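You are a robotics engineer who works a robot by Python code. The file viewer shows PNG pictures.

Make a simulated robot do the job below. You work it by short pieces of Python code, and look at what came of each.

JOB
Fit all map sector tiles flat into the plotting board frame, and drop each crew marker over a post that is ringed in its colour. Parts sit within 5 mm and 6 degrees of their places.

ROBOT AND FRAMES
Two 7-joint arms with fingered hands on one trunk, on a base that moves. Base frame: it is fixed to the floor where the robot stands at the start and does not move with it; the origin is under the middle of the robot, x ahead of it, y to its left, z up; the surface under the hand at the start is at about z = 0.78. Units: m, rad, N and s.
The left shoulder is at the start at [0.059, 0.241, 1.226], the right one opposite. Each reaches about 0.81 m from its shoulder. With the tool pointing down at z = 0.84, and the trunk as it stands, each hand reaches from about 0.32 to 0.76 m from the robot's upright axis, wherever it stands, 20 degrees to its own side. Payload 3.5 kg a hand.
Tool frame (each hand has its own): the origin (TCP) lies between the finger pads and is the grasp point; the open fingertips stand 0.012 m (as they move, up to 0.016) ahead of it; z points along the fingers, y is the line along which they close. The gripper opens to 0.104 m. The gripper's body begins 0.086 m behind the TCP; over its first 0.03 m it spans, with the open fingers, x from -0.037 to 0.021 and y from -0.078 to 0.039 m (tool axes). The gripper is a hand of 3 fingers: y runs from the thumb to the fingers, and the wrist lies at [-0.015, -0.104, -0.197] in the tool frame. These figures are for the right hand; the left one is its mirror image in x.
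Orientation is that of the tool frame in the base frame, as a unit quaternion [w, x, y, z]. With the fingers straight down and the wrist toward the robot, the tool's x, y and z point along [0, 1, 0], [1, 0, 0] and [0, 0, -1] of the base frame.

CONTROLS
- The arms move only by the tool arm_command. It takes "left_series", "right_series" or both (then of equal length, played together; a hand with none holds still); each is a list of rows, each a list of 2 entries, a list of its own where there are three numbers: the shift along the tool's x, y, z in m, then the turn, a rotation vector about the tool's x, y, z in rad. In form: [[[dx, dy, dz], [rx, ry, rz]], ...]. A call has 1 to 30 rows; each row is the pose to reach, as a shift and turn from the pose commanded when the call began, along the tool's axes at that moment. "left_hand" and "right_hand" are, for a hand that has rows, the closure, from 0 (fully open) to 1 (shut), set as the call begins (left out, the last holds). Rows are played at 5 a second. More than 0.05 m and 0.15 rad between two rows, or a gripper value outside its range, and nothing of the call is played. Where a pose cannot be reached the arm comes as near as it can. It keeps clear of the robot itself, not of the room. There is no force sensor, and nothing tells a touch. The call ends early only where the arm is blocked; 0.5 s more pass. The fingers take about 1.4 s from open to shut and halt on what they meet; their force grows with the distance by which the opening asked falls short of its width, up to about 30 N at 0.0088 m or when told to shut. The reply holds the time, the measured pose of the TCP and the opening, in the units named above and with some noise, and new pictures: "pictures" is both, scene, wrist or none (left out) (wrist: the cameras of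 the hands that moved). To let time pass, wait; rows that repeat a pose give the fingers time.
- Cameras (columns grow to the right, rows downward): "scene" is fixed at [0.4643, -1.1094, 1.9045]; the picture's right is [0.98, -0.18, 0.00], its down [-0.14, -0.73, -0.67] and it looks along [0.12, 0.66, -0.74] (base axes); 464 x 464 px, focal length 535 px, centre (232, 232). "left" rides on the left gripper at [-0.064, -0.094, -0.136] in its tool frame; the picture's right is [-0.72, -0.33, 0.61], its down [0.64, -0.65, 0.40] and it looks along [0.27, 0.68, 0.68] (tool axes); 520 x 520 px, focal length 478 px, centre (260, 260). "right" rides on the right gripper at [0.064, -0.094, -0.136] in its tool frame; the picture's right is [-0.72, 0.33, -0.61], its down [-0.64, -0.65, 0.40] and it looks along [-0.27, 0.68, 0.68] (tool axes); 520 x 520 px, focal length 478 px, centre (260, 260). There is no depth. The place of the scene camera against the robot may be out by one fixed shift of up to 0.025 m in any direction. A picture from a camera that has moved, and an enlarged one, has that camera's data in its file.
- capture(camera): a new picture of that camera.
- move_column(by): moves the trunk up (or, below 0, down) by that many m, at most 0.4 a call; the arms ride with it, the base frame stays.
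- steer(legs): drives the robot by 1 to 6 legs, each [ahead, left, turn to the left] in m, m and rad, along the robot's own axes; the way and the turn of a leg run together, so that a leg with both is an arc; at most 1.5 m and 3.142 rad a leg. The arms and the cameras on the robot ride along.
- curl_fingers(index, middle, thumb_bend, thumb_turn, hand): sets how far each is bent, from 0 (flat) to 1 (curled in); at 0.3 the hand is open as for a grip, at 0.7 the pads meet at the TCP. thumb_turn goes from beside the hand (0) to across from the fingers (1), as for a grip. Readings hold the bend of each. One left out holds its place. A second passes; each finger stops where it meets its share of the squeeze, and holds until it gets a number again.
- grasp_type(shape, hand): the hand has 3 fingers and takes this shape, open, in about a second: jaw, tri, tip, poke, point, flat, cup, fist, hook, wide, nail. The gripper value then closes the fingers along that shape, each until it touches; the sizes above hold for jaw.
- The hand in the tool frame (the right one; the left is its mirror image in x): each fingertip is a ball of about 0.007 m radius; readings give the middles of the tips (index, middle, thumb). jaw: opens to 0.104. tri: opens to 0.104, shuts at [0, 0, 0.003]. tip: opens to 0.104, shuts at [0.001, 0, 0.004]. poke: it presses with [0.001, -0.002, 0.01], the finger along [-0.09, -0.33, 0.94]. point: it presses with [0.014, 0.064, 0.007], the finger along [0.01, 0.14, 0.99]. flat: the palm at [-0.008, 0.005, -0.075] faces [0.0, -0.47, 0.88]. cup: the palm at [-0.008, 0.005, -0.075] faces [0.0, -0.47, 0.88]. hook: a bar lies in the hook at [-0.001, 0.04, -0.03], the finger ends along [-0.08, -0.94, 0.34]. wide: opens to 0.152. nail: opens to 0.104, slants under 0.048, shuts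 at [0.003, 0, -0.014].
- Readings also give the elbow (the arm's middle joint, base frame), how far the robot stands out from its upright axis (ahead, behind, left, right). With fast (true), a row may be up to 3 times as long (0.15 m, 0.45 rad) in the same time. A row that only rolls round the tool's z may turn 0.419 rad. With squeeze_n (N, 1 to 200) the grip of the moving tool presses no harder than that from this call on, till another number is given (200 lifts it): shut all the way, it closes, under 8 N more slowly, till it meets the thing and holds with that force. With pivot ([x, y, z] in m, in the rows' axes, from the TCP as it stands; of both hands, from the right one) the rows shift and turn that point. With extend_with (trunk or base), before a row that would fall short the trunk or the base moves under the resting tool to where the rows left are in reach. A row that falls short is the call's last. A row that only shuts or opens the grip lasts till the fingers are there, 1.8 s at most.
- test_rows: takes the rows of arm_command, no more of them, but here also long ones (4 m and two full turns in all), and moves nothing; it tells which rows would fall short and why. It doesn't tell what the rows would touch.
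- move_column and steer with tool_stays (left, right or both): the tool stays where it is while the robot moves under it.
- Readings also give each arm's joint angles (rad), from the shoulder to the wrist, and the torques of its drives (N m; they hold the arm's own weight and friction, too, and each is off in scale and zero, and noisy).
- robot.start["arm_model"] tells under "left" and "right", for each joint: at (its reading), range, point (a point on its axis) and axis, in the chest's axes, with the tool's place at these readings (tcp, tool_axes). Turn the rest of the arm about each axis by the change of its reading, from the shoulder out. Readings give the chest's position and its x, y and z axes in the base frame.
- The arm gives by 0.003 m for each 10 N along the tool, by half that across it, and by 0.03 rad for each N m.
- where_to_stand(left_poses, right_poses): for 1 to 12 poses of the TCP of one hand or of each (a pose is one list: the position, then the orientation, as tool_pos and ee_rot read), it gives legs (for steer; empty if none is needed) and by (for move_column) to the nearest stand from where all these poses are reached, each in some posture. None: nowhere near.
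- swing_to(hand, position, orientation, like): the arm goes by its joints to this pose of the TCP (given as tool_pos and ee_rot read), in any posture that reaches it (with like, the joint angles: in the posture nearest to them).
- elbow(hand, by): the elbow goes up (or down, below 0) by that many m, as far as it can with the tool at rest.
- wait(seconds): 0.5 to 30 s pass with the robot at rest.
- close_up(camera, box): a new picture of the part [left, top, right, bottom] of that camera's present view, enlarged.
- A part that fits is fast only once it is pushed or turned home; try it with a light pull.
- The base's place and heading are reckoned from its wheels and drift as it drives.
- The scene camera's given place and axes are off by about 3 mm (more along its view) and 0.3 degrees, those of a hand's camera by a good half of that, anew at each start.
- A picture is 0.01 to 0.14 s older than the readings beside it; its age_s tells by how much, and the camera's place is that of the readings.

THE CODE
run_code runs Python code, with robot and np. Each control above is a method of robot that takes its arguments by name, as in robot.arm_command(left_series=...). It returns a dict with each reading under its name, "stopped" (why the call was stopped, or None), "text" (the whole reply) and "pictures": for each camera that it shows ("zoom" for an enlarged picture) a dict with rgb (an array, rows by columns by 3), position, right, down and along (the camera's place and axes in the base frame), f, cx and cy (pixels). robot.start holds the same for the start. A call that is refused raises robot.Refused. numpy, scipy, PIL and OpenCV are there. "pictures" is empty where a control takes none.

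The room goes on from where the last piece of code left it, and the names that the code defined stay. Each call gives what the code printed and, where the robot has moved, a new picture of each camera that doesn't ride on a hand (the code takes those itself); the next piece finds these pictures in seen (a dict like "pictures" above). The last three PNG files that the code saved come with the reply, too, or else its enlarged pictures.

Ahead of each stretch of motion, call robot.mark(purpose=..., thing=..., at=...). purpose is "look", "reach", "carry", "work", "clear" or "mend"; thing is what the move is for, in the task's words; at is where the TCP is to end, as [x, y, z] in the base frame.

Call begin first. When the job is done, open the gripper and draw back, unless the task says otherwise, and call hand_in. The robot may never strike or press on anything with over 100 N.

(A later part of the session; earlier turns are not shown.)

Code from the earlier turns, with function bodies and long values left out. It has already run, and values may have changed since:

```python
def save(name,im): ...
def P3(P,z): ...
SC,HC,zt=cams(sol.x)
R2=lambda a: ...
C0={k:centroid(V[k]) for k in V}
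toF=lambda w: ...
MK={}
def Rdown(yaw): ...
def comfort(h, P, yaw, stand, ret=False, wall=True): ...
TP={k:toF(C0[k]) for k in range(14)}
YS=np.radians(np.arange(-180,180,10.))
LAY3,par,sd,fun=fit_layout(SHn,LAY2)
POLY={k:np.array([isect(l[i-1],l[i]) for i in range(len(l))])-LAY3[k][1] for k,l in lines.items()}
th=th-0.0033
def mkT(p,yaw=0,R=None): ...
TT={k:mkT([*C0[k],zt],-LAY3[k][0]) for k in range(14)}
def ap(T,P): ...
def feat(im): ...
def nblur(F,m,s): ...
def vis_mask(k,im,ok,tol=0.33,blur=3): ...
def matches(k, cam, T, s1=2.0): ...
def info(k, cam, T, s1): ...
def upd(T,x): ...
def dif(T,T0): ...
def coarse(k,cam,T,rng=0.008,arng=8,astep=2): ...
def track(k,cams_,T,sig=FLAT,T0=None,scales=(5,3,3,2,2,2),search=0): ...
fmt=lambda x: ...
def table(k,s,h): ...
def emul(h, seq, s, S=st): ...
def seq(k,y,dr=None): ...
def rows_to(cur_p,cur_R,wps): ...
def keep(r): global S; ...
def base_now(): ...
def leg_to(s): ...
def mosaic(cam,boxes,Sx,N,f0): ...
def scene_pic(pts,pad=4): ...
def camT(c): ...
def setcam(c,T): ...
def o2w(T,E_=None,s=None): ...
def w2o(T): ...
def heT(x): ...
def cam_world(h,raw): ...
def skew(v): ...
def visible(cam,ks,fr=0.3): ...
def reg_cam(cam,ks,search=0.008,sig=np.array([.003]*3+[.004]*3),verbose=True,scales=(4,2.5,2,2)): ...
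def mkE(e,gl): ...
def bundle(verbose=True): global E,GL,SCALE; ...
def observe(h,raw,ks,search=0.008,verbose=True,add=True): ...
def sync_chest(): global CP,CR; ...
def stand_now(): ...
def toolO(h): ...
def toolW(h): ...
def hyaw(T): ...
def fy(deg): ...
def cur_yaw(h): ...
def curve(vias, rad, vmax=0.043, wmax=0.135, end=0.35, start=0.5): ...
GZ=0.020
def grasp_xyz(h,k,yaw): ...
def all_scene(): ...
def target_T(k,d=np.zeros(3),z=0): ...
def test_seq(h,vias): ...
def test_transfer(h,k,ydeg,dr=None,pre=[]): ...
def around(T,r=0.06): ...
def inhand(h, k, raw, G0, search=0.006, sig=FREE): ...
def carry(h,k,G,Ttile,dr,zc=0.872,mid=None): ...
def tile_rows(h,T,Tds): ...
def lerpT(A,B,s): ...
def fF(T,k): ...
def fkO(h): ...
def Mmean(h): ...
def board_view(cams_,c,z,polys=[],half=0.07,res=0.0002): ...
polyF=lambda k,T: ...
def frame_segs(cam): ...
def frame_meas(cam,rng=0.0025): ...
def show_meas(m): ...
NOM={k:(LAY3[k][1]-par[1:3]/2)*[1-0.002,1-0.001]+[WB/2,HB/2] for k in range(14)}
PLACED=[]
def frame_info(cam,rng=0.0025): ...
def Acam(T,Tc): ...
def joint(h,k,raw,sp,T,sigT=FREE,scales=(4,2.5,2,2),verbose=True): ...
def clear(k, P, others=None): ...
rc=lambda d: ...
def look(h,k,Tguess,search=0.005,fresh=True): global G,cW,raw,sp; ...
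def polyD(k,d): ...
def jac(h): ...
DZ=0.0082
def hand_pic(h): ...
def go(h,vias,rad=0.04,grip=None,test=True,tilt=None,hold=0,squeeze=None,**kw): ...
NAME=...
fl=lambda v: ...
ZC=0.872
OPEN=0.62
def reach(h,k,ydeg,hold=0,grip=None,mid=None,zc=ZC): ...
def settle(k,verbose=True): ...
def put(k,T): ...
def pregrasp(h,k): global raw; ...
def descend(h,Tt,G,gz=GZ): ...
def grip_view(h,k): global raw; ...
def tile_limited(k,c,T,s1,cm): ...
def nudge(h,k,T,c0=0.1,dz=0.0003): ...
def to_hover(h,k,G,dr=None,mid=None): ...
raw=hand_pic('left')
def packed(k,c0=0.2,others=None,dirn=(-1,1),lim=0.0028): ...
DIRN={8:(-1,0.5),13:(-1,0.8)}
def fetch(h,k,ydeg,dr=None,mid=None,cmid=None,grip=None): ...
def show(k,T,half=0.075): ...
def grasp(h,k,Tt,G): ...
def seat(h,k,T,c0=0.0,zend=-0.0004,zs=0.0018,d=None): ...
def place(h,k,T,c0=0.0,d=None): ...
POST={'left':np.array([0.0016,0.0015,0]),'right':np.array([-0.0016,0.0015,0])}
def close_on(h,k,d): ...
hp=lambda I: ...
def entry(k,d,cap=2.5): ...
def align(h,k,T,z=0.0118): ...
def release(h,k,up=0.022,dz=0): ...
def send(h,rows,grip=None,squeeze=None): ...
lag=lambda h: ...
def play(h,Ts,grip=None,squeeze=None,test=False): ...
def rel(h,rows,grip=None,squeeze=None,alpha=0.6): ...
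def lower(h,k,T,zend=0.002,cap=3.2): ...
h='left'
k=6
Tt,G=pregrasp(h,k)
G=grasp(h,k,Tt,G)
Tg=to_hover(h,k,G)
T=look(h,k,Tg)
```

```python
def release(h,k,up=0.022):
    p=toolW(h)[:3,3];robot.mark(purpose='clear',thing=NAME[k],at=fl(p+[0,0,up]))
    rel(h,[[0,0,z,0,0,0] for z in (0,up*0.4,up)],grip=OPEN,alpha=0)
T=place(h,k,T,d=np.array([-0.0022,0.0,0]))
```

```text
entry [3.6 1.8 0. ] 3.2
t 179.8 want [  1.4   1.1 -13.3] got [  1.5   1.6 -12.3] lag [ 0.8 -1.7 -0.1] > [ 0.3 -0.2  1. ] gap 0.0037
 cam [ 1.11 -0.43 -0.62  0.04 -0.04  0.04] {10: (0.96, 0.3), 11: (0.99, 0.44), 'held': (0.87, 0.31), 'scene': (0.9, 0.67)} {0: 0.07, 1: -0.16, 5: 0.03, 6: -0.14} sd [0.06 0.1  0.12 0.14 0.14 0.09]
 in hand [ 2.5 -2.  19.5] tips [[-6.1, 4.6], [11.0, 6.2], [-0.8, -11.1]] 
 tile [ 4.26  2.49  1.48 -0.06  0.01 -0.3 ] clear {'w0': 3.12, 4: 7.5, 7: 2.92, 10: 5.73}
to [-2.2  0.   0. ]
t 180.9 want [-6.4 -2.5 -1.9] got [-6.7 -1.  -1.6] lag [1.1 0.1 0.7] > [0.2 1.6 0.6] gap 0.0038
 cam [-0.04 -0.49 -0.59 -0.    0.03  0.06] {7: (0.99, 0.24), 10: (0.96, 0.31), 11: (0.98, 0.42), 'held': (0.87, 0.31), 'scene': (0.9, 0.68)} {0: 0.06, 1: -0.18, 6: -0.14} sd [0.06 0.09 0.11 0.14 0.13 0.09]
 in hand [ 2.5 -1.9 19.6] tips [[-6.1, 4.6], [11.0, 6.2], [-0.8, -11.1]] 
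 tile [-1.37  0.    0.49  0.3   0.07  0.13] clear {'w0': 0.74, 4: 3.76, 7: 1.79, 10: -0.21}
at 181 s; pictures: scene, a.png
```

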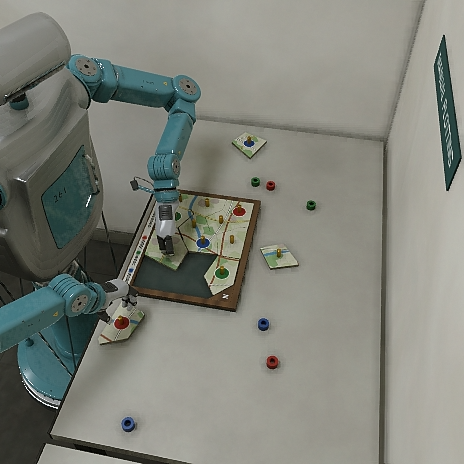

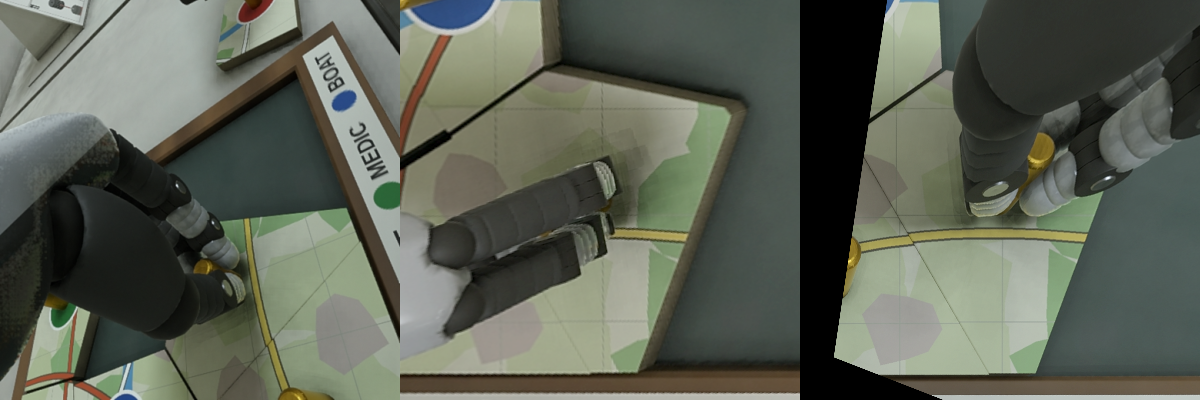

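```python
save('a.png',raw['native'])
put(6,T);table(8,stand_now(),'left');release(h,6);k=8;T=fetch(h,k,-45);show(k,T)
```

```text
8 left 54 [(-70, 0.36), (-60, 0.52), (-50, 0.51), (-40, 0.44), (-30, 0.37), (-20, 0.31), (-10, 0.26), (0, 0.23), (10, 0.17), (20, 0.07)]
t 182.9 want [ 0.  0. 22.] got [-0.8  1.5 20.9] lag [0.6 1.  1.1] > [-0.1  2.3 -0. ] gap 0.0402
t 185.3 rows 10 err [ 2.56 -1.19  0.33 -0.19 -0.27 -0.05] gap 0.0402 q [ 1.36  0.5  -1.39  1.14  1.32 -0.79 -0.06] elbow [-0.07   0.076  1.084]
placed 11 [ 0.48 -1.39 -0.   -0.   -0.    0.02] shift [ 0. -0.  0.] [(0.99, 0.9)] clear {'w1': 11.72, 'w2': 1.75, 'w3': 2.09, 5: 1.98, 7: 5.89}
placed 6 [-1.45  0.04  0.   -0.   -0.    0.09] shift [ 0.07  0.05 -0.03] [(0.95, 0.84)] clear {'w0': 0.77, 4: 3.67, 7: 1.72, 10: -0.22}
loose 8 shift [ 0.    0.02 -0.04] [(0.99, 0.81)]
 cam [ 0.18  0.41 -0.33  0.04  0.03  0.03]
 post in tool [-0.6 -0.9 51.9]
t 186.3 want [ -0.1  -3.1 -31.9] got [ -0.6  -2.3 -32.8] lag [0.5 2.9 0.6] > [-0.3  2.1 -0.7] gap 0.0402
 in hand [ 1.7  1.3 21.4] tilt [0.39 0.14] [(0.92, 0.53)] tips [[-6.3, 26.0, 4.1], [11.1, 27.1, 3.8], [-0.2, -28.3, 3.4]] [0.55, 0.55, 0.54, 1.0]
t 188.5 want [0. 0. 0.] got [-0.5  0.2 -0.7] lag [ 0.   1.7 -0.2] > [-0.4  1.9 -0.9] gap 0.0035
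 in hand [ 0.6  0.2 19.7] tilt [0.15 0.32] [(0.95, 0.58)] tips [[-5.9, 9.0, 3.6], [12.5, 4.6, 4.1], [-0.1, -11.8, 3.0]] [0.69, 0.71, 0.67, 1.0]
pack [ 0.2 -1.1  0. ] entry [ 1.4 -1.1  0. ] 0.62
t 191.1 rows 11 err [ 0.92 -0.18  1.46 -0.03 -0.16  0.04] gap 0.0031 q [ 1.18  0.34 -1.53  1.99  0.41 -1.8   1.76] elbow [-0.026  0.064  1.028]
 cam [ 0.81 -0.79  0.85 -0.01  0.02  0.02] {0: (0.97, 0.27), 1: (0.96, 0.63), 7: (0.97, 0.37), 11: (0.98, 0.7), 'held': (0.95, 0.58), 'scene': (0.96, 0.58)} {6: -0.07, 7: 0.02} sd [0.07 0.12 0.15 0.16 0.14 0.1 ]
 in hand [ 0.6 -0.3 20. ] tips [[-5.9, 9.0], [11.2, 3.6], [0.3, -10.2]] 
 tile [ 1.61  0.29 16.81 -3.07 -0.34  1.9 ] clear {5: 0.26, 7: 3.01, 11: -1.66, 6: 1.3}
at 191 s; pictures: scene, a.png
```

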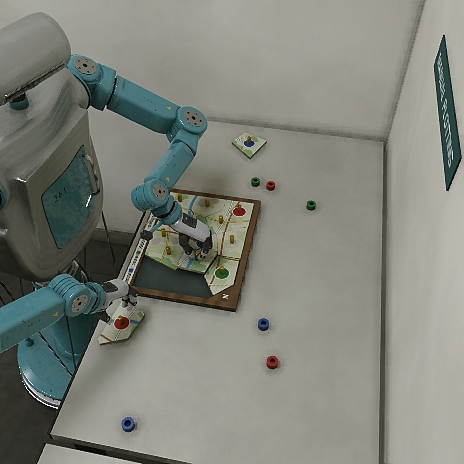

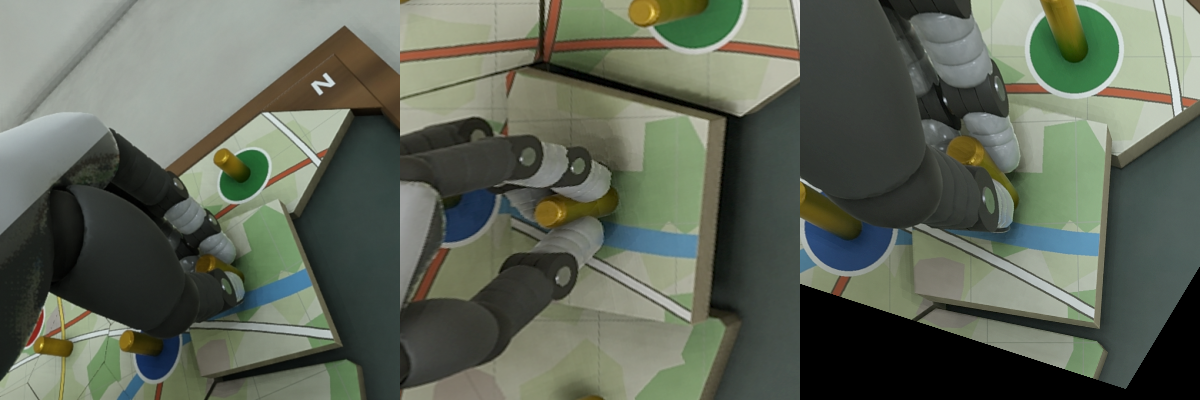

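```python
oth={j:polyF(j,TT[j]) for j in PLACED};oth[11]=oth[11]+[0,0.002]
for d in [(0.8,1.65),(2,1.0),(3,0.8),(4,0.5),(2,0),(0,0),(-1,0),(-2,0),(-1,-0.4)]: print(d,rc(clear(8,polyD(8,np.r_[np.array(d)/1000,0]),oth)))
def tilted(k,d,z,ax_deg,deg):
    a=np.radians(ax_deg)+th;return upd(target_T(k,np.array(d,float),z),np.r_[0,0,0,np.radians(deg)*np.cos(a),np.radians(deg)*np.sin(a),0])
Ta=tilted(8,[0.003,-0.003,0],0.0145,-13,-6);Te=tilted(8,[0.003,-0.003,0],0.0082,-13,-6)
rel(h,tile_rows(h,T,[lerpT(T,Ta,0.7),Ta,lerpT(Ta,Te,0.6),Te]));T=look(h,k,Te);show(k,T)
```

```text
(0.8, 1.65) {5: -0.17, 7: 3.9, 11: 0.1, 6: 3.16}
(2, 1.0) {5: 1.04, 7: 5.07, 11: 0.4, 6: 2.76}
(3, 0.8) {5: 2.04, 7: 6.05, 11: 0.32, 6: 2.76}
(4, 0.5) {5: 3.04, 7: 7.04, 11: 0.34, 6: 2.67}
(2, 0) {5: 1.05, 7: 5.02, 11: 1.36, 6: 1.78}
(0, 0) {5: -0.76, 7: 3.02, 11: 1.91, 6: 1.38}
(-1, 0) {5: -1.02, 7: 2.02, 11: 2.18, 6: 1.18}
(-2, 0) {5: -1.28, 7: 1.02, 11: 2.45, 6: 0.98}
(-1, -0.4) {5: -0.63, 7: 2.0, 11: 2.56, 6: 0.79}
t 192.4 want [ 1.9 -2.4 -8.6] got [ 3.9 -1.9 -5.7] lag [-0.2  0.8  1.3] > [1.9 0.8 3.4] gap 0.0021
 cam [-0.09  0.26 -0.51 -0.09 -0.11  0.01] {0: (0.97, 0.18), 1: (0.96, 0.66), 7: (0.96, 0.38), 11: (0.97, 0.65), 6: (0.71, 0.15), 'held': (0.94, 0.56), 'scene': (0.93, 0.57)} {6: -0.1, 7: -0.04} sd [0.07 0.11 0.15 0.17 0.16 0.11]
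 in hand [ 0.7  0.6 19.5] tips [[-5.5, 7.3], [11.2, 3.6], [1.2, -11.4]] 
 tile [ 3.48 -1.99 10.04 -0.69  1.55 -5.33] clear {5: 7.22, 7: 3.72, 11: -3.48, 6: -3.57}
at 192 s; pictures: scene, a.png
```

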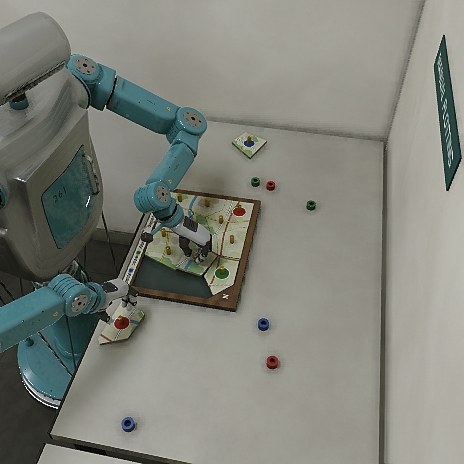

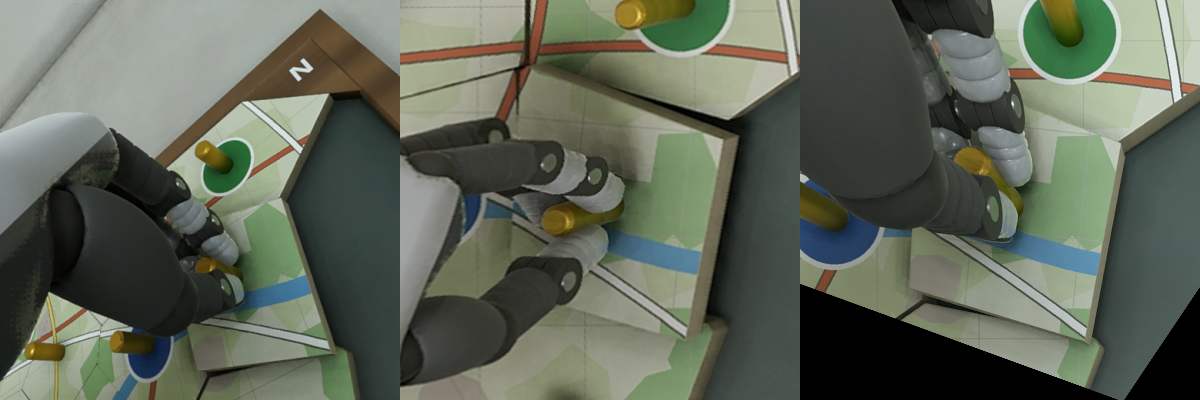

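```python
robot.mark(purpose='mend',thing=NAME[k],at=fl(target_T(k)[:3,3]+[0,0,GZ]))
dw=R2(th)@np.array([-0.002,-0.002])
rel(h,[[0,0,0.005,0,0,0],np.r_[dw,0.0055,0,0,np.radians(4)]],alpha=1.0)
T=look(h,k,upd(T,np.r_[dw,0.005,0,0,np.radians(4)]));show(k,T)
for j in (11,6): settle(j)
```

```text
t 193.2 want [-2.  -2.   5.5] got [-2.3 -0.5  6.3] lag [1.1 1.3 3.1] > [-0.3  1.5  0.8] gap 0.0021
 cam [-1.18  1.07 -0.7   0.04  0.04 -0.93] {0: (0.98, 0.18), 1: (0.98, 0.58), 4: (0.97, 0.18), 7: (0.97, 0.39), 11: (0.96, 0.72), 6: (0.83, 0.17), 'held': (0.95, 0.59), 'scene': (0.97, 0.6)} {6: -0.14, 7: -0.0} sd [0.07 0.12 0.15 0.15 0.15 0.1 ]
 in hand [ 0.6  0.4 20. ] tips [[-6.2, 7.7], [11.2, 3.6], [1.2, -10.2]] 
 tile [ 2.43 -3.46 15.74 -3.19 -0.89 -1.12] clear {5: 2.85, 7: 4.88, 11: 1.77, 6: -2.25}
placed 11 [ 0.56 -1.18 -0.   -0.   -0.    0.07] shift [ 0.16 -0.15  0.06] [(0.99, 0.84)] clear {'w1': 11.63, 'w2': 1.49, 'w3': 1.85, 5: 2.08, 7: 6.0}
placed 6 [-1.36  0.07  0.   -0.   -0.    0.1 ] shift [-0.01 -0.09  0.  ] [(0.88, 0.71)] clear {'w0': 0.8, 4: 3.7, 7: 1.75, 10: -0.14}
at 193 s; pictures: scene, a.png
```

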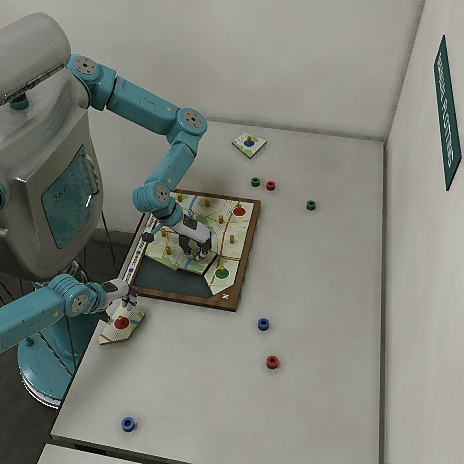

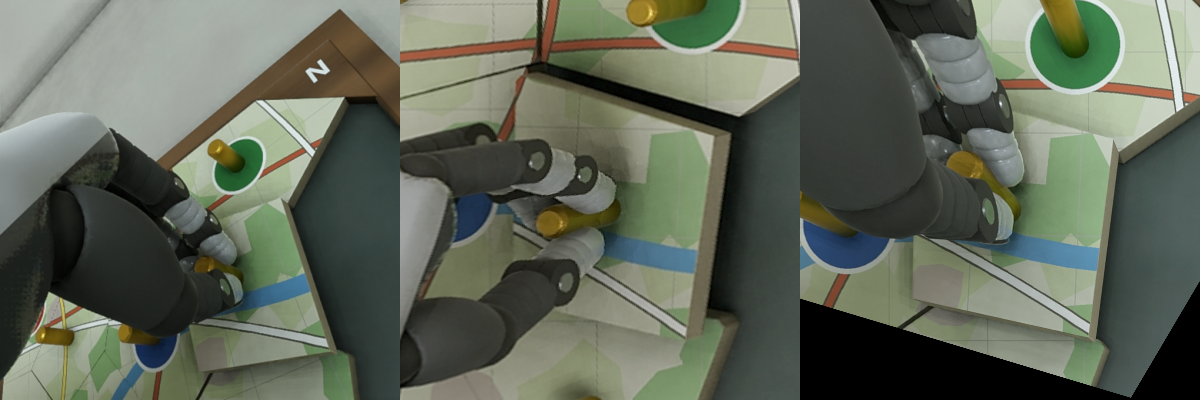

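```python
Ta=tilted(8,[0.0012,-0.0042,0.005],0.015,-13,-5.5);Te=tilted(8,[0.0012,-0.0042,0.005],0.0085,-13,-6)
rel(h,tile_rows(h,T,[Ta,Ta,lerpT(Ta,Te,0.55),Te]));T=look(h,k,Te);show(k,T)
def corners(k,T): return np.round(1000*(ap(T,P3(POLY[k],-0.010))[:,2]-(zt+DZ-0.010)),1)
print(np.round(POLY[8]*1000),corners(8,T))
```

```text
t 194.2 want [-0.4  0.2 -7.3] got [ 1.  -0.9 -7.1] lag [0.1 1.4 0.9] > [ 1.4 -0.6  0.6] gap 0.0021
 cam [-0.08  0.24  0.1  -0.15 -0.28  0.02] {0: (0.98, 0.09), 9: (0.87, 0.27), 1: (0.97, 0.5), 4: (0.96, 0.27), 7: (0.97, 0.37), 11: (0.99, 0.74), 'held': (0.94, 0.59), 'scene': (0.96, 0.61)} {6: -0.08, 7: -0.0} sd [0.07 0.13 0.16 0.15 0.15 0.1 ]
 in hand [ 0.6  0.4 20. ] tips [[-6.2, 7.7], [11.2, 3.6], [1.2, -10.2]] 
 tile [ 1.86 -4.2   9.75 -5.79  1.03  1.11] clear {5: 4.44, 7: 3.64, 11: 3.41, 6: -2.57}
[[ 33. -48.]
 [ 39.  28.]
 [-38.  50.]
 [-33. -34.]] [14.   6.2  5.5 13.9]
at 194 s; pictures: scene, a.png
```

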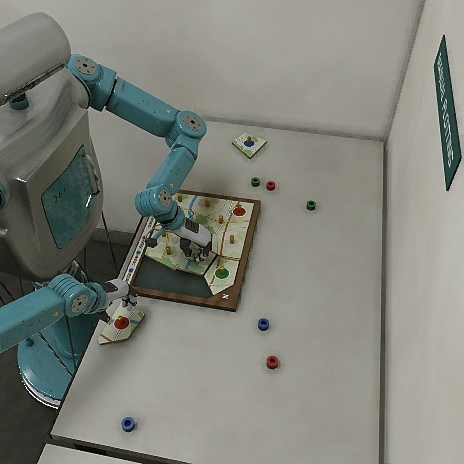

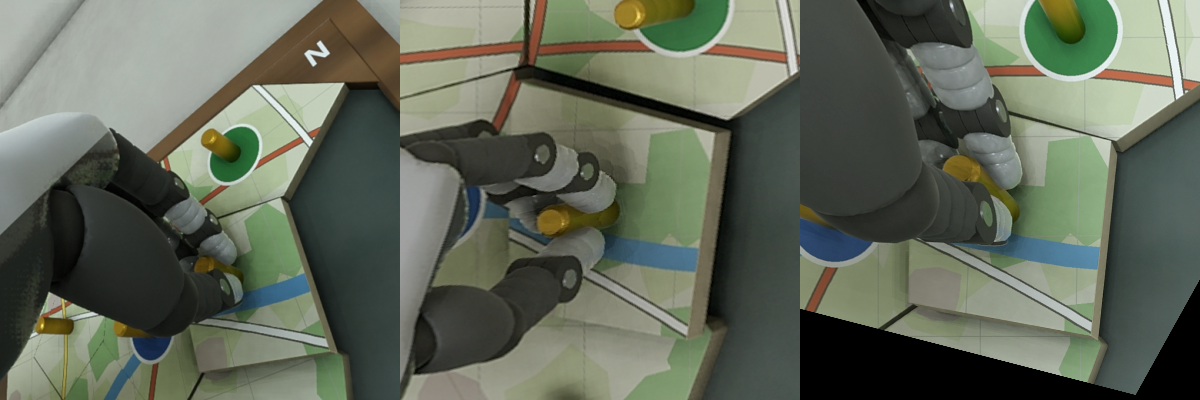

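```python
robot.mark(purpose='carry',thing=NAME[k],at=fl(target_T(k)[:3,3]+[0,0,GZ]))
Ta=tilted(8,[0.0005,0.0024,0],0.0083,-13,-6);Tb=tilted(8,[0.0005,0.002,0],0.0058,-13,-3.5);Te=tilted(8,[0.0003,0.0012,0],0.0015,-13,0)
rel(h,tile_rows(h,T,[lerpT(T,Ta,0.6),Ta,Ta,Tb,Te]))
settle(11);T=look(h,k,Te);show(k,T);print(corners(8,T))
```

```text
t 195.7 want [-1.9  3.4 -8.2] got [-2.7  4.3 -8. ] lag [ 1.4 -0.4  0.6] > [-0.2  0.7  0.4] gap 0.002
placed 11 [ 0.54  0.42 -0.   -0.   -0.   -0.14] shift [ 1.49 -0.58 -0.21] [(0.99, 0.86)] clear {'w1': 11.67, 'w2': 0.52, 'w3': 0.13, 5: 1.96, 7: 5.98}
 cam [-0.01 -0.4   0.43  0.12 -0.05 -0.04] {0: (0.98, 0.11), 1: (0.96, 0.6), 4: (0.97, 0.14), 7: (0.99, 0.35), 11: (0.99, 0.73), 'held': (0.95, 0.58), 'scene': (0.96, 0.59)} {6: -0.08, 7: 0.03} sd [0.07 0.12 0.15 0.15 0.15 0.1 ]
 in hand [ 0.2  0.1 20. ] tips [[-6.2, 7.7], [11.2, 3.6], [-0.3, -10.2]] 
 tile [ 0.34  1.56  2.06 -1.3   0.11  0.45] clear {5: -1.01, 7: 3.06, 11: -0.13, 6: 2.85}
[3.1 1.4 1.  2.9]
at 196 s; pictures: scene, a.png
```

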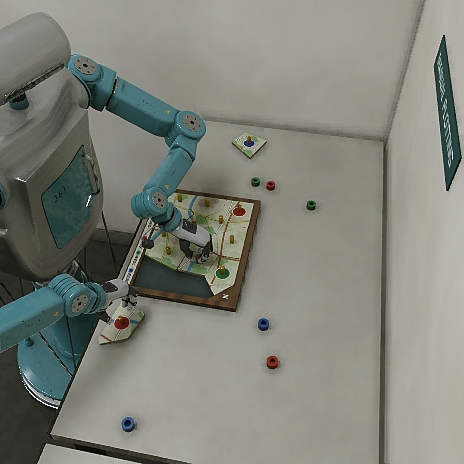

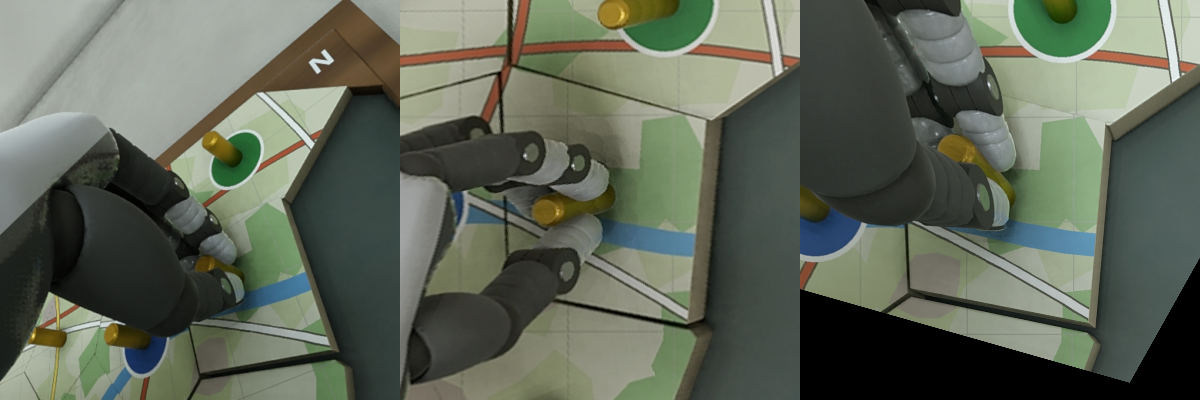

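```python
Te=seat(h,k,T,d=np.array([-0.0025,0.0003,0]));T=look(h,k,Te);show(k,T)
```

```text
to [-2.5  0.3  0. ]
t 196.8 want [-2.9 -1.7 -2.5] got [-3.5 -2.1 -1.4] lag [-0.   0.9  0.5] > [-0.6 -0.   1.3] gap 0.0022
 cam [ 0.17 -0.32 -0.32  0.03 -0.08  0.  ] {0: (0.98, 0.11), 1: (0.96, 0.58), 4: (0.94, 0.16), 7: (0.95, 0.36), 11: (0.99, 0.77), 6: (0.94, 0.13), 'held': (0.95, 0.58), 'scene': (0.95, 0.59)} {6: -0.09, 7: 0.03} sd [0.07 0.11 0.14 0.14 0.14 0.09]
 in hand [ 0.   0.1 19.7] tips [[-6.2, 7.7], [11.2, 3.6], [-0.3, -10.2]] 
 tile [-3.03  0.68  0.03  0.01 -0.06 -0.06] clear {5: -2.23, 7: 0.08, 11: 1.89, 6: 1.35}
at 197 s; pictures: scene, a.png
```

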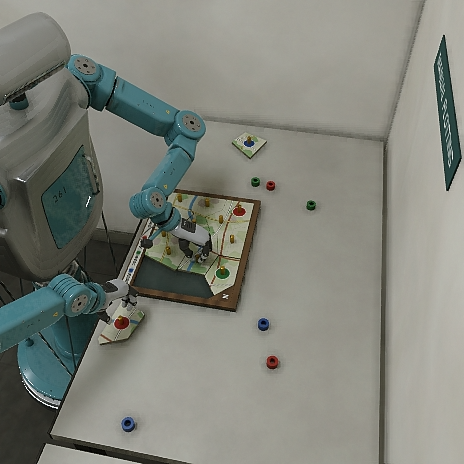

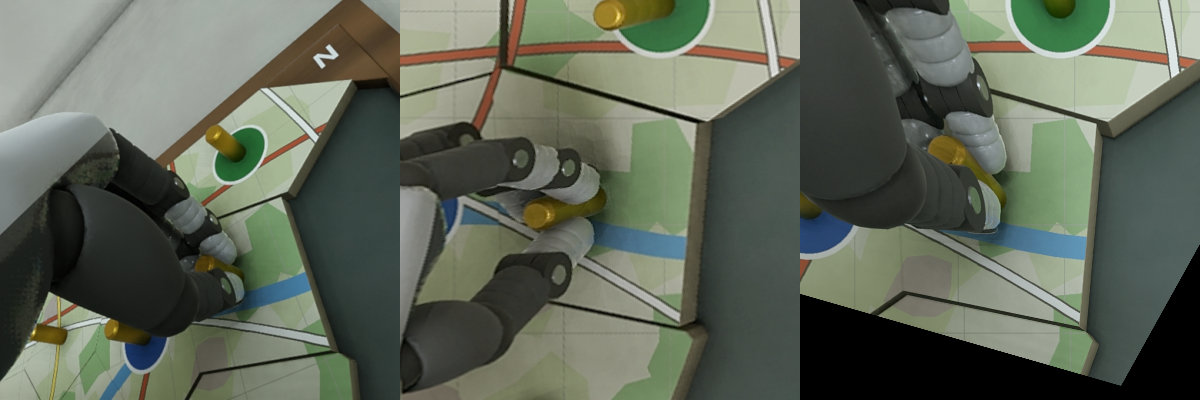

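```python
save('a.png',raw['native'])
put(8,T);table(3,stand_now(),'left');print(test_transfer(h,3,35,pre=[[*toolW(h)[:2,3],0.87,cur_yaw(h)]]))
release(h,8);reach(h,3,35)
for j in (8,11,6,10,7): settle(j)
# true corners: tiles 8 and 6 have a small cut where four tiles nearly meet
Sx=scene_pic(around(target_T(13),0.09)+around(target_T(8),0.07))
save('a.png',np.hstack([board_view([Sx],c_,zt+DZ,[polyF(j,TT[j]) for j in PLACED]+[polyD(13,np.zeros(3)),polyD(3,np.zeros(3))],half=0.015,res=0.00008) for c_ in ([0.216,0.197],[0.287,0.098])]+[board_view([SC],toF(ap(mkT([*C0[13],zt],-LAY3[13][0]),np.r_[POLY[13][4],0])),zt,[polyF(13,TT[13])],half=0.015,res=0.00008),board_view([SC],toF(ap(TT[3],np.r_[POLY[3][1],0])),zt,[polyF(3,TT[3])],half=0.015,res=0.00008)]))
print(np.round(POLY[13]*1000),np.round(POLY[3]*1000),np.round(POLY[6]*1000))
```

```text
3 left -158 [(-10, 0.07), (0, 0.16), (10, 0.25), (20, 0.34), (30, 0.43), (40, 0.35), (50, 0.23), (60, 0.12), (130, 0.08)]
every row is in reach
t 199.2 want [ 0.  0. 22.] got [ 0.8  0.7 22.3] lag [-0.7  0.5  1. ] > [0.1 1.3 1.3] gap 0.0386
t 202.9 rows 16 err [ 2.89  0.41  0.69  0.06  0.09 -0.43] gap 0.0386 q [ 1.02  1.59 -1.35  1.72  0.8  -0.78  1.3 ] elbow [-0.276 -0.143  1.163]
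placed 8 [-3.05  0.68  0.   -0.    0.   -0.08] shift [ 0.01  0.02 -0.01] [(0.99, 0.85)] clear {5: -2.24, 7: 0.06, 11: 1.9, 6: 1.33}
placed 11 [ 0.52  0.41 -0.   -0.   -0.   -0.12] shift [-0.01  0.02  0.02] [(0.99, 0.9)] clear {'w1': 11.69, 'w2': 0.54, 'w3': 0.16, 5: 1.95, 7: 5.97, 8: 1.9}
placed 6 [-1.36  0.09  0.   -0.   -0.    0.1 ] shift [ 0.02 -0.    0.01] [(0.95, 0.84)] clear {'w0': 0.82, 4: 3.69, 7: 1.73, 10: -0.14, 8: 1.31}
placed 10 [ 0.15 -0.49 -0.   -0.   -0.    0.01] shift [0.08 0.2  0.  ] [(0.99, 0.85)] clear {'w0': 0.18, 4: 4.46, 7: 2.7, 12: 1.52, 6: 0.05}
placed 7 [-2.49  0.54  0.   -0.    0.   -0.16] shift [ 0.31  0.39 -0.03] [(0.99, 0.81)] clear {1: -0.27, 5: 0.36, 4: -0.65, 10: 3.09, 11: 6.41, 6: 2.12, 8: 0.51}
[[ 32. -59.]
 [ 32.  59.]
 [ 21.  70.]
 [-34.  32.]
 [-41. -47.]] [[ 45.  42.]
 [-24.  54.]
 [-60. -42.]
 [ 45. -42.]] [[ 15. -65.]
 [ 52.  34.]
 [-19.  49.]
 [-54.  24.]
 [ -3. -64.]]
at 203 s; pictures: scene, a.png
```

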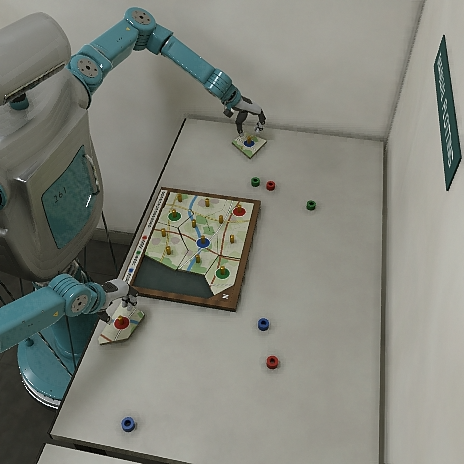

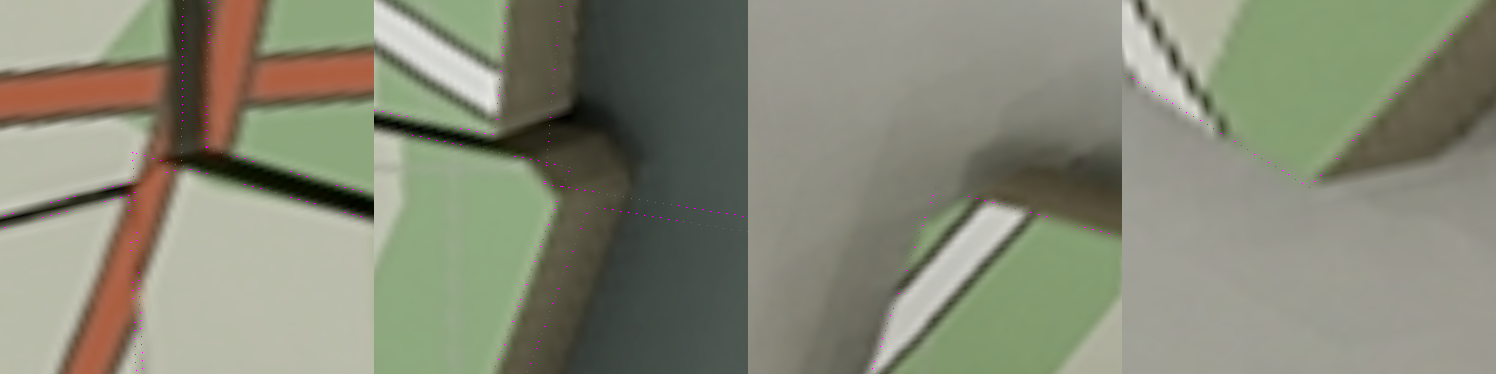

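```python
def cut(k,i,a,b):
    P=POLY[k];p=P[i];u=P[i-1]-p;w=P[(i+1)%len(P)]-p
    POLY[k]=np.vstack([P[:i],p+a*u/np.linalg.norm(u),p+b*w/np.linalg.norm(w),P[i+1:]])
cut(6,1,0.0028,0.003);cut(13,4,0.003,0.0025);cut(8,2,0.004,0.0025)
for d in [(0,0),(0.4,-1.7),(-0.6,1)]: print(d,rc(clear(13,polyD(13,np.r_[np.array(d)/1000,0]))))
BON={'w0':1.5,'w1':1.5,'w3':1.5,'w4':1.5};DIRN[13]=(-0.2,1)
h='right';k=13;save('a.png',raw['native'])
robot.mark(purpose='reach',thing=NAME[k],at=fl(grasp_xyz(h,k,cur_yaw(h))))
Tt,G=pregrasp(h,k)
assert np.linalg.norm(G[:2,3]-POST[h][:2])<0.007
G=grasp(h,k,Tt,G);Tg=to_hover(h,k,G);T=look(h,k,Tg);show(k,T)
```

```text
(0, 0) {'w1': 0.48, 'w2': 1.16, 11: 1.09, 6: 1.58, 8: 4.19}
(0.4, -1.7) {'w1': 0.08, 'w2': 2.08, 11: 2.72, 6: 1.03, 8: 4.74}
(-0.6, 1) {'w1': 1.08, 'w2': 0.88, 11: -0.08, 6: 1.62, 8: 3.51}
loose 13 shift [ 0.   -0.03 -0.  ] [(0.97, 0.89)]
reading vs camera [ 2.85  0.17 -1.66 -0.12 -0.06  0.17]
 cam [ 0.63  0.41 -0.78 -0.02 -0.05  0.  ]
 post in tool [-0.9  0.5 49.7]
t 203.7 want [  0.5  -1.  -29.7] got [  1.4  -1.7 -29.5] lag [ 0.5  0.  -1.4] > [ 1.1 -0.7 -0.4] gap 0.0382
reading vs camera [ 4.04  0.29 -0.97 -0.03  0.05  0.13]
 in hand [-1.   2.7 21.8] tilt [-0.05  0.23] [(0.89, 0.53)] tips [[5.1, 26.5, 4.3], [-11.0, 26.3, 4.1], [0.7, -28.1, 2.2]] [0.55, 0.55, 0.56, 1.0]
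t 205.8 want [-1.  -0.1 -1.2] got [-0.9 -0.7 -2.5] lag [ 0.6  0.8 -1.1] > [ 0.4 -0.3 -1.7] gap 0.0044
 in hand [-5.7  2.  17.2] tilt [-0.26  0.3 ] [(0.94, 0.58)] tips [[5.9, 1.9, 2.7], [-11.1, 13.4, 4.0], [1.1, -7.4, 2.6]] [0.71, 0.66, 0.69, 1.0]
pack [0.1 1.  0. ] entry [ 0.5 -1.   0. ] 1.49
t 209.7 rows 17 err [-1.94  2.72 -2.13 -0.22 -0.11 -0.07] gap 0.0036 q [ 1.49  0.09 -1.73  0.99  2.06 -1.58 -2.06] elbow [0.533 0.044 1.1  ]
 cam [-0.93  0.37  0.24 -0.08  0.05 -0.06] {1: (0.98, 0.14), 4: (0.82, 0.26), 7: (0.97, 0.55), 8: (0.96, 0.37), 'held': (0.93, 0.47), 'scene': (0.97, 0.47)} {0: 0.52, 1: 0.01, 5: 0.6} sd [0.07 0.2  0.26 0.19 0.16 0.11]
 in hand [-5.5  1.5 17.8] tips [[6.1, 3.6], [-11.1, 13.4], [1.7, -6.1]] 
 tile [ 0.02 -3.81 12.6   1.69 -3.69  1.11] clear {'w1': -0.57, 'w2': 4.35, 11: 3.13, 6: 0.25, 8: 4.02}
at 210 s; pictures: scene, a.png
```

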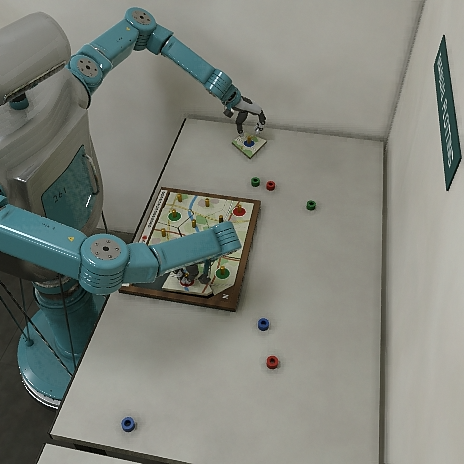

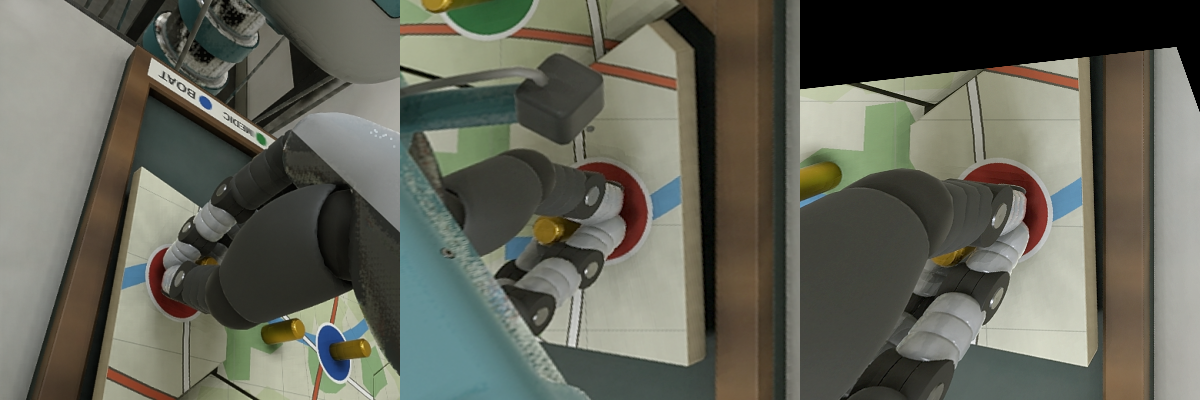

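```python
T=align(h,k,T,z=0.0115);show(k,T);print(corners(k,T))
```

```text
entry [ 0.5 -1.   0. ] 1.49
t 210.5 want [ 1.6  3.3 -1.5] got [ 2.3  2.  -2.9] lag [-1.1 -2.4 -1.7] > [ 0.3 -2.2 -2.1] gap 0.0036
 cam [-0.86  0.94  0.98 -0.21 -0.28  0.15] {1: (0.85, 0.26), 4: (0.94, 0.34), 7: (0.99, 0.53), 8: (0.83, 0.41), 'held': (0.94, 0.48), 'scene': (0.74, 0.39)} {0: 0.04, 1: -0.19, 10: -0.24, 5: 0.04} sd [0.07 0.2  0.24 0.23 0.16 0.13]
 in hand [-5.4  1.5 17.8] tips [[6.1, 3.6], [-11.1, 13.4], [1.7, -6.1]] 
 tile [ 0.52 -2.24 10.2   0.15 -0.27  0.16] clear {'w1': -0.11, 'w2': 2.43, 11: 3.08, 6: 0.89, 8: 4.82}
[10.2 10.5 10.5 10.1  9.9  9.9]
at 210 s; pictures: scene, a.png
```

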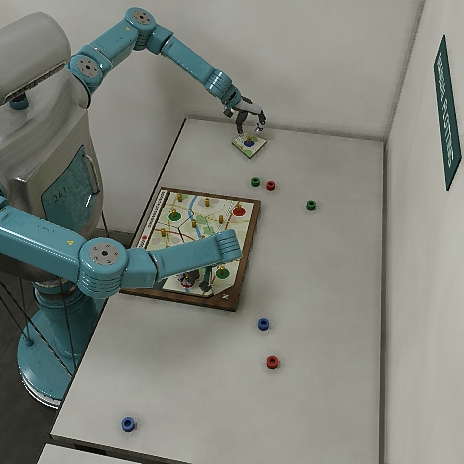

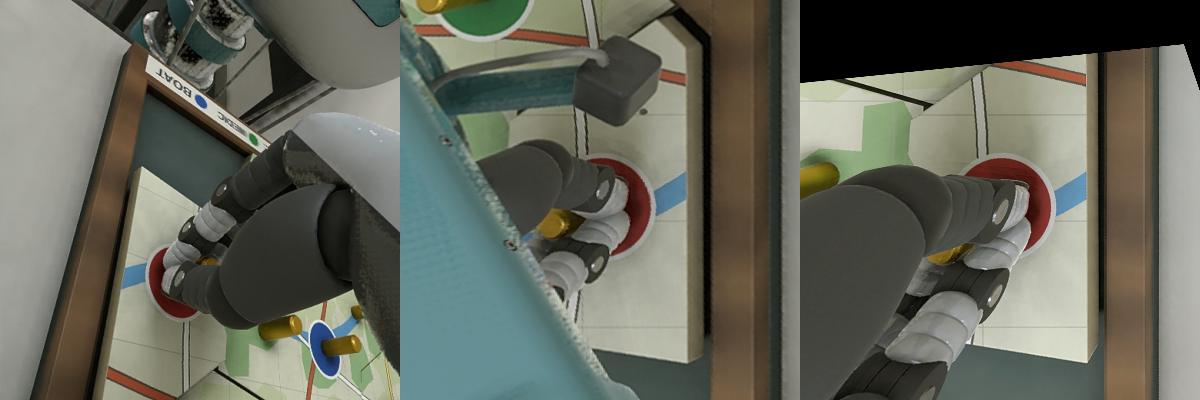

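```python
Ta=target_T(k,np.array([0.0003,-0.0014,0]),0.0065);Te=target_T(k,np.array([0.0,-0.0005,0]),0.0022)
rel(h,tile_rows(h,T,[lerpT(T,Ta,0.4),Ta,Te]),alpha=0.3);T=look(h,k,Te);f=fF(T,k);show(k,T)
if f[2]<4.5 and max(abs(f[3:5]))<2:
    Te=seat(h,k,T,d=np.array([-0.0002,0.0017,0]));T=look(h,k,Te);show(k,T)
```

```text
t 211.4 want [-0.4  1.8 -8. ] got [-0.7  1.3 -8.3] lag [-0.1 -2.5 -2.4] > [-0.3 -2.2 -1.9] gap 0.0036
 cam [-0.49  0.18  0.76  0.03  0.08 -0.04] {1: (0.93, 0.22), 4: (0.93, 0.23), 7: (0.99, 0.55), 8: (0.96, 0.41), 'held': (0.93, 0.51), 'scene': (0.83, 0.37)} {0: 0.04, 1: -0.15, 10: -0.21, 5: 0.03} sd [0.07 0.19 0.24 0.23 0.16 0.12]
 in hand [-5.4  1.4 17.8] tips [[6.1, 3.6], [-11.1, 13.4], [1.7, -6.1]] 
 tile [ 0.35 -0.48  1.93 -0.33  0.23  0.05] clear {'w1': 0.17, 'w2': 1.27, 11: 1.63, 6: 1.64, 8: 4.56}
to [-0.2  1.7  0. ]
t 212.4 want [-0.6  2.1 -2.3] got [-1.5  1.  -1.5] lag [ 0.3 -1.6 -2.4] > [-0.8 -1.7 -0.1] gap 0.0038
 cam [-0.47  0.01  0.31  0.03  0.1   0.01] {1: (0.93, 0.21), 4: (0.82, 0.17), 7: (0.99, 0.55), 8: (0.96, 0.41), 'held': (0.93, 0.51), 'scene': (0.87, 0.37)} {0: 0.04, 1: -0.17, 10: -0.2, 5: 0.02} sd [0.07 0.19 0.23 0.21 0.15 0.12]
 in hand [-5.3  1.5 17.4] tips [[6.1, 3.6], [-11.1, 13.4], [1.7, -6.1]] 
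 tile [-0.46  0.94  0.13 -0.01 -0.17 -0.2 ] clear {'w1': 0.72, 'w2': 0.73, 11: 0.16, 6: 1.65, 8: 3.59}
at 212 s; pictures: scene, a.png
```

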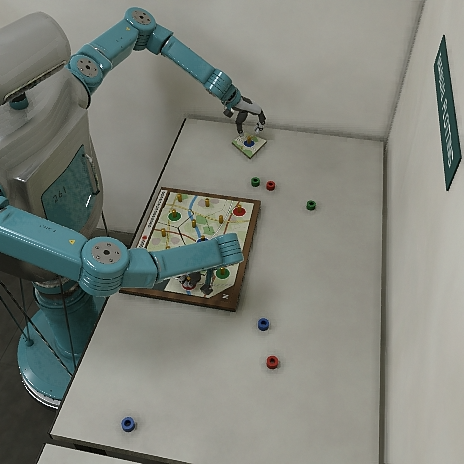

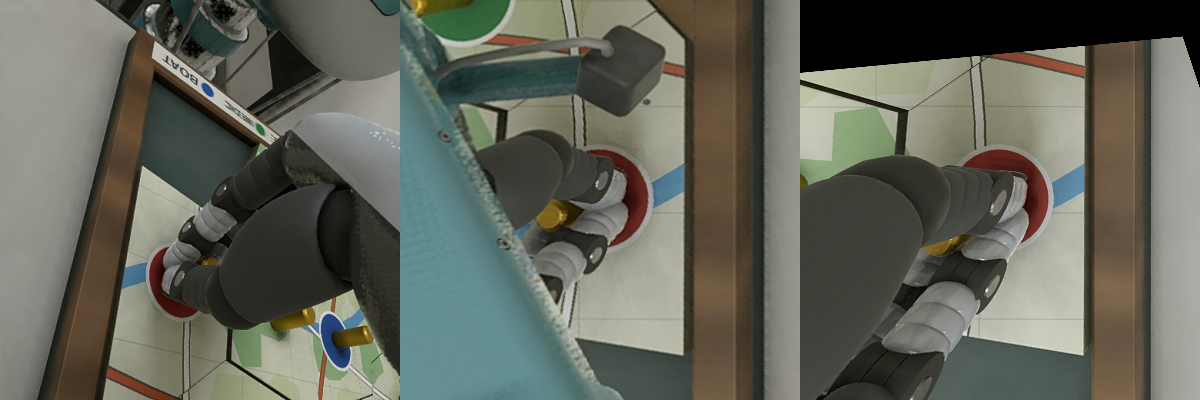

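```python
save('a.png',raw['native'])
put(13,T);s_=stand_now()
ASG={'r2':('right',13),'b1':('right',7),'b2':('right',3),'r1':('left',0),'g1':('left',12),'g2':('left',11)}
for m,(h_,j) in ASG.items():
    a=comfort(h_,np.tile([*TP[m],.80],(36,1)),YS,s_);b=comfort(h_,np.tile([*NOM[j],.82],(36,1)),YS,s_)
    print(m,'pick',[round(np.degrees(y)) for y in YS[a>0.28]],'place',[round(np.degrees(y)) for y in YS[b>0.28]])
zTab=zt-0.010;MH=0.017;MGZ=0.0145
MNAME={m:{'r':'red','g':'green','b':'blue'}[m[0]]+' crew marker' for m in ASG}
MPOS={'left':np.array([0.002,0.001,0]),'right':np.array([-0.002,0.001,0])}
MOPEN=0.5
def reach_marker(h,m,ydeg,zc=ZC):
    y=fy(ydeg);g=np.r_[MK[m],zTab+MGZ]-Rdown(y)@MPOS[h];p=toolW(h)[:3,3];y0=cur_yaw(h)
    robot.mark(purpose='reach',thing=MNAME[m],at=fl(g))
    v=([[*p[:2],zc,y0]] if p[2]<zc-0.01 else [])+[[*g[:2],zc,y],[*g[:2],g[2]+0.032,y]]
    go(h,v,rad=0.03,grip=MOPEN)
release(h,13);reach_marker(h,'r2',10)
for j in (13,11,8,6): settle(j)
for d in [(0,0),(0.5,-0.5)]: print(d,rc(clear(3,polyD(3,np.r_[np.array(d)/1000,0]))))
h='left';k=3;DIRN[3]=(0,0)
robot.mark(purpose='reach',thing=NAME[k],at=fl(grasp_xyz(h,k,cur_yaw(h))))
Tt,G=pregrasp(h,k)
assert np.linalg.norm(G[:2,3]-POST[h][:2])<0.007
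G=grasp(h,k,Tt,G);Tg=to_hover(h,k,G);T=look(h,k,Tg);show(k,T);print(corners(k,T))
```

```text
r2 pick [-20, -10, 0, 10] place [-180, -50, -40, -30, -20, -10, 0, 10, 20, 30, 40, 50, 60, 70, 80, 90, 100, 110, 120, 130, 140, 150, 160, 170]
b1 pick [-40, -30, -20, -10, 0, 10, 20, 30, 40] place [0, 10, 20, 30, 40, 50, 60, 70, 80, 90, 100, 110, 120]
b2 pick [-110, -100, -90, -80, -70, -60, -50, -40, -30, -20, -10, 0, 10, 20, 30, 40, 50, 60, 70, 80, 90, 100, 110, 120, 130, 140, 150] place [-180, -170, -160, -150, -140, 40, 50, 60, 70, 80, 90, 100, 110, 120, 130, 140, 150, 160, 170]
r1 pick [-80, -70, -60, -50, -40, -30, -20, -10, 0, 10, 20, 30, 40, 50, 60, 70, 80, 90, 100, 110, 120] place [-180, -170, -160, -150, -140, -130, -120, -110, -100, -90, -80, -70, -60, -50, -40, -30, -20, -10, 0, 10, 20, 30, 40, 50, 60, 70, 80]
g1 pick [-100, -90, -80, -70, -60, -50, -40, -30, -20, -10, 0, 10, 20, 30, 40, 50, 60, 70, 80, 90, 100, 110] place [-180, -170, -160, -150, -140, -130, -120, -110, -100, -90, -80, -70, 100, 110, 120, 130, 140, 150, 160, 170]
g2 pick [-10, 0, 10, 20, 30, 40] place [-130, -120, -110, -100, -90, -80, -70, -60, -50, -40, -30, -20, -10, 0, 10, 20, 30, 40, 50, 60]
t 214.7 want [ 0.  0. 22.] got [ 0.5  1.1 19.1] lag [-0.6 -1.3 -0.4] > [-0.1 -0.3 -3.3] gap 0.0388
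t 219.7 rows 23 err [-1.41  0.12 -0.38  0.08  0.06  0.21] gap 0.0492 q [ 1.63  0.27 -2.14  0.75  1.8  -0.48  0.25] elbow [0.59  0.035 1.135]
tile 13 not seen well [None]
placed 11 [ 0.54  0.42 -0.   -0.   -0.   -0.12] shift [-0.   -0.02 -0.  ] [(0.99, 0.84)] clear {'w1': 11.67, 'w2': 0.53, 'w3': 0.15, 5: 1.96, 7: 6.43, 8: 1.9, 13: 0.15}
placed 8 [-3.06  0.68  0.   -0.   -0.   -0.07] shift [0. 0. 0.] [(0.99, 0.85)] clear {5: -0.2, 7: 0.5, 11: 1.9, 6: 1.31, 13: 3.59}
placed 6 [-1.36  0.09  0.   -0.   -0.    0.11] shift [ 0.   -0.    0.01] [(0.95, 0.84)] clear {'w0': 0.82, 4: 3.69, 7: 2.12, 10: 0.05, 8: 1.3, 13: 1.65}
(0, 0) {'w0': 0.59, 'w1': 0.47, 6: 2.33, 8: 9.03, 13: 1.89}
(0.5, -0.5) {'w0': 0.09, 'w1': -0.03, 6: 2.97, 8: 9.67, 13: 2.3}
loose 3 shift [ 0.03  0.03 -0.  ] [(0.96, 0.89)]
 cam [-0.06 -0.27 -0.83 -0.02  0.05  0.02]
 post in tool [ 1.7 -1.1 51. ]
t 220.8 want [  1.3  -2.3 -31. ] got [  1.   -0.6 -31.6] lag [-1.5  2.3  0.3] > [-0.9  2.6 -0.5] gap 0.0386
 in hand [ 2.1  0.7 20.6] tilt [ 0.3  -0.08] [(0.93, 0.53)] tips [[-5.3, 26.9, 3.8], [11.1, 27.0, 4.4], [-0.3, -27.9, 2.3]] [0.55, 0.55, 0.56, 1.0]
t 223.0 want [0. 0. 0.] got [ 1.   0.6 -0.6] lag [-0.5  1.8 -0.2] > [ 0.5  2.4 -0.8] gap 0.0034
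 in hand [ 4.2  1.2 20.1] tilt [0.56 0.57] [(0.95, 0.59)] tips [[-6.1, 5.3, 2.9], [11.1, 10.4, 3.9], [-1.3, -8.8, 3.5]] [0.71, 0.68, 0.68, 1.0]
pack [0. 0. 0.] entry [-0.4 -0.1  0. ] 2.02
t 228.2 rows 24 err [ 1.14 -0.8  -0.16 -0.58  0.16 -0.04] gap 0.0013 q [ 1.24  0.41 -1.5   1.81  1.56 -1.05 -0.78] elbow [-0.046  0.067  1.047]
 cam [ 0.77 -0.59  0.19 -0.02 -0.06  0.04] {6: (0.74, 0.14), 'held': (0.96, 0.46), 'scene': (0.97, 0.26)} {5: 0.01, 6: 0.01} sd [0.06 0.11 0.13 0.17 0.16 0.1 ]
 in hand [ 5.5  0.4 20.7] tips [[-5.5, -1.4], [11.7, 9.7], [0.8, -7.7]] 
 tile [ 0.89  4.49 14.61  5.96  2.38 -3.19] clear {'w0': 2.96, 'w1': -2.74, 6: -1.76, 8: 10.68, 13: -3.87}
[17.  21.2 13.   8.3]
at 228 s; pictures: scene, a.png
```

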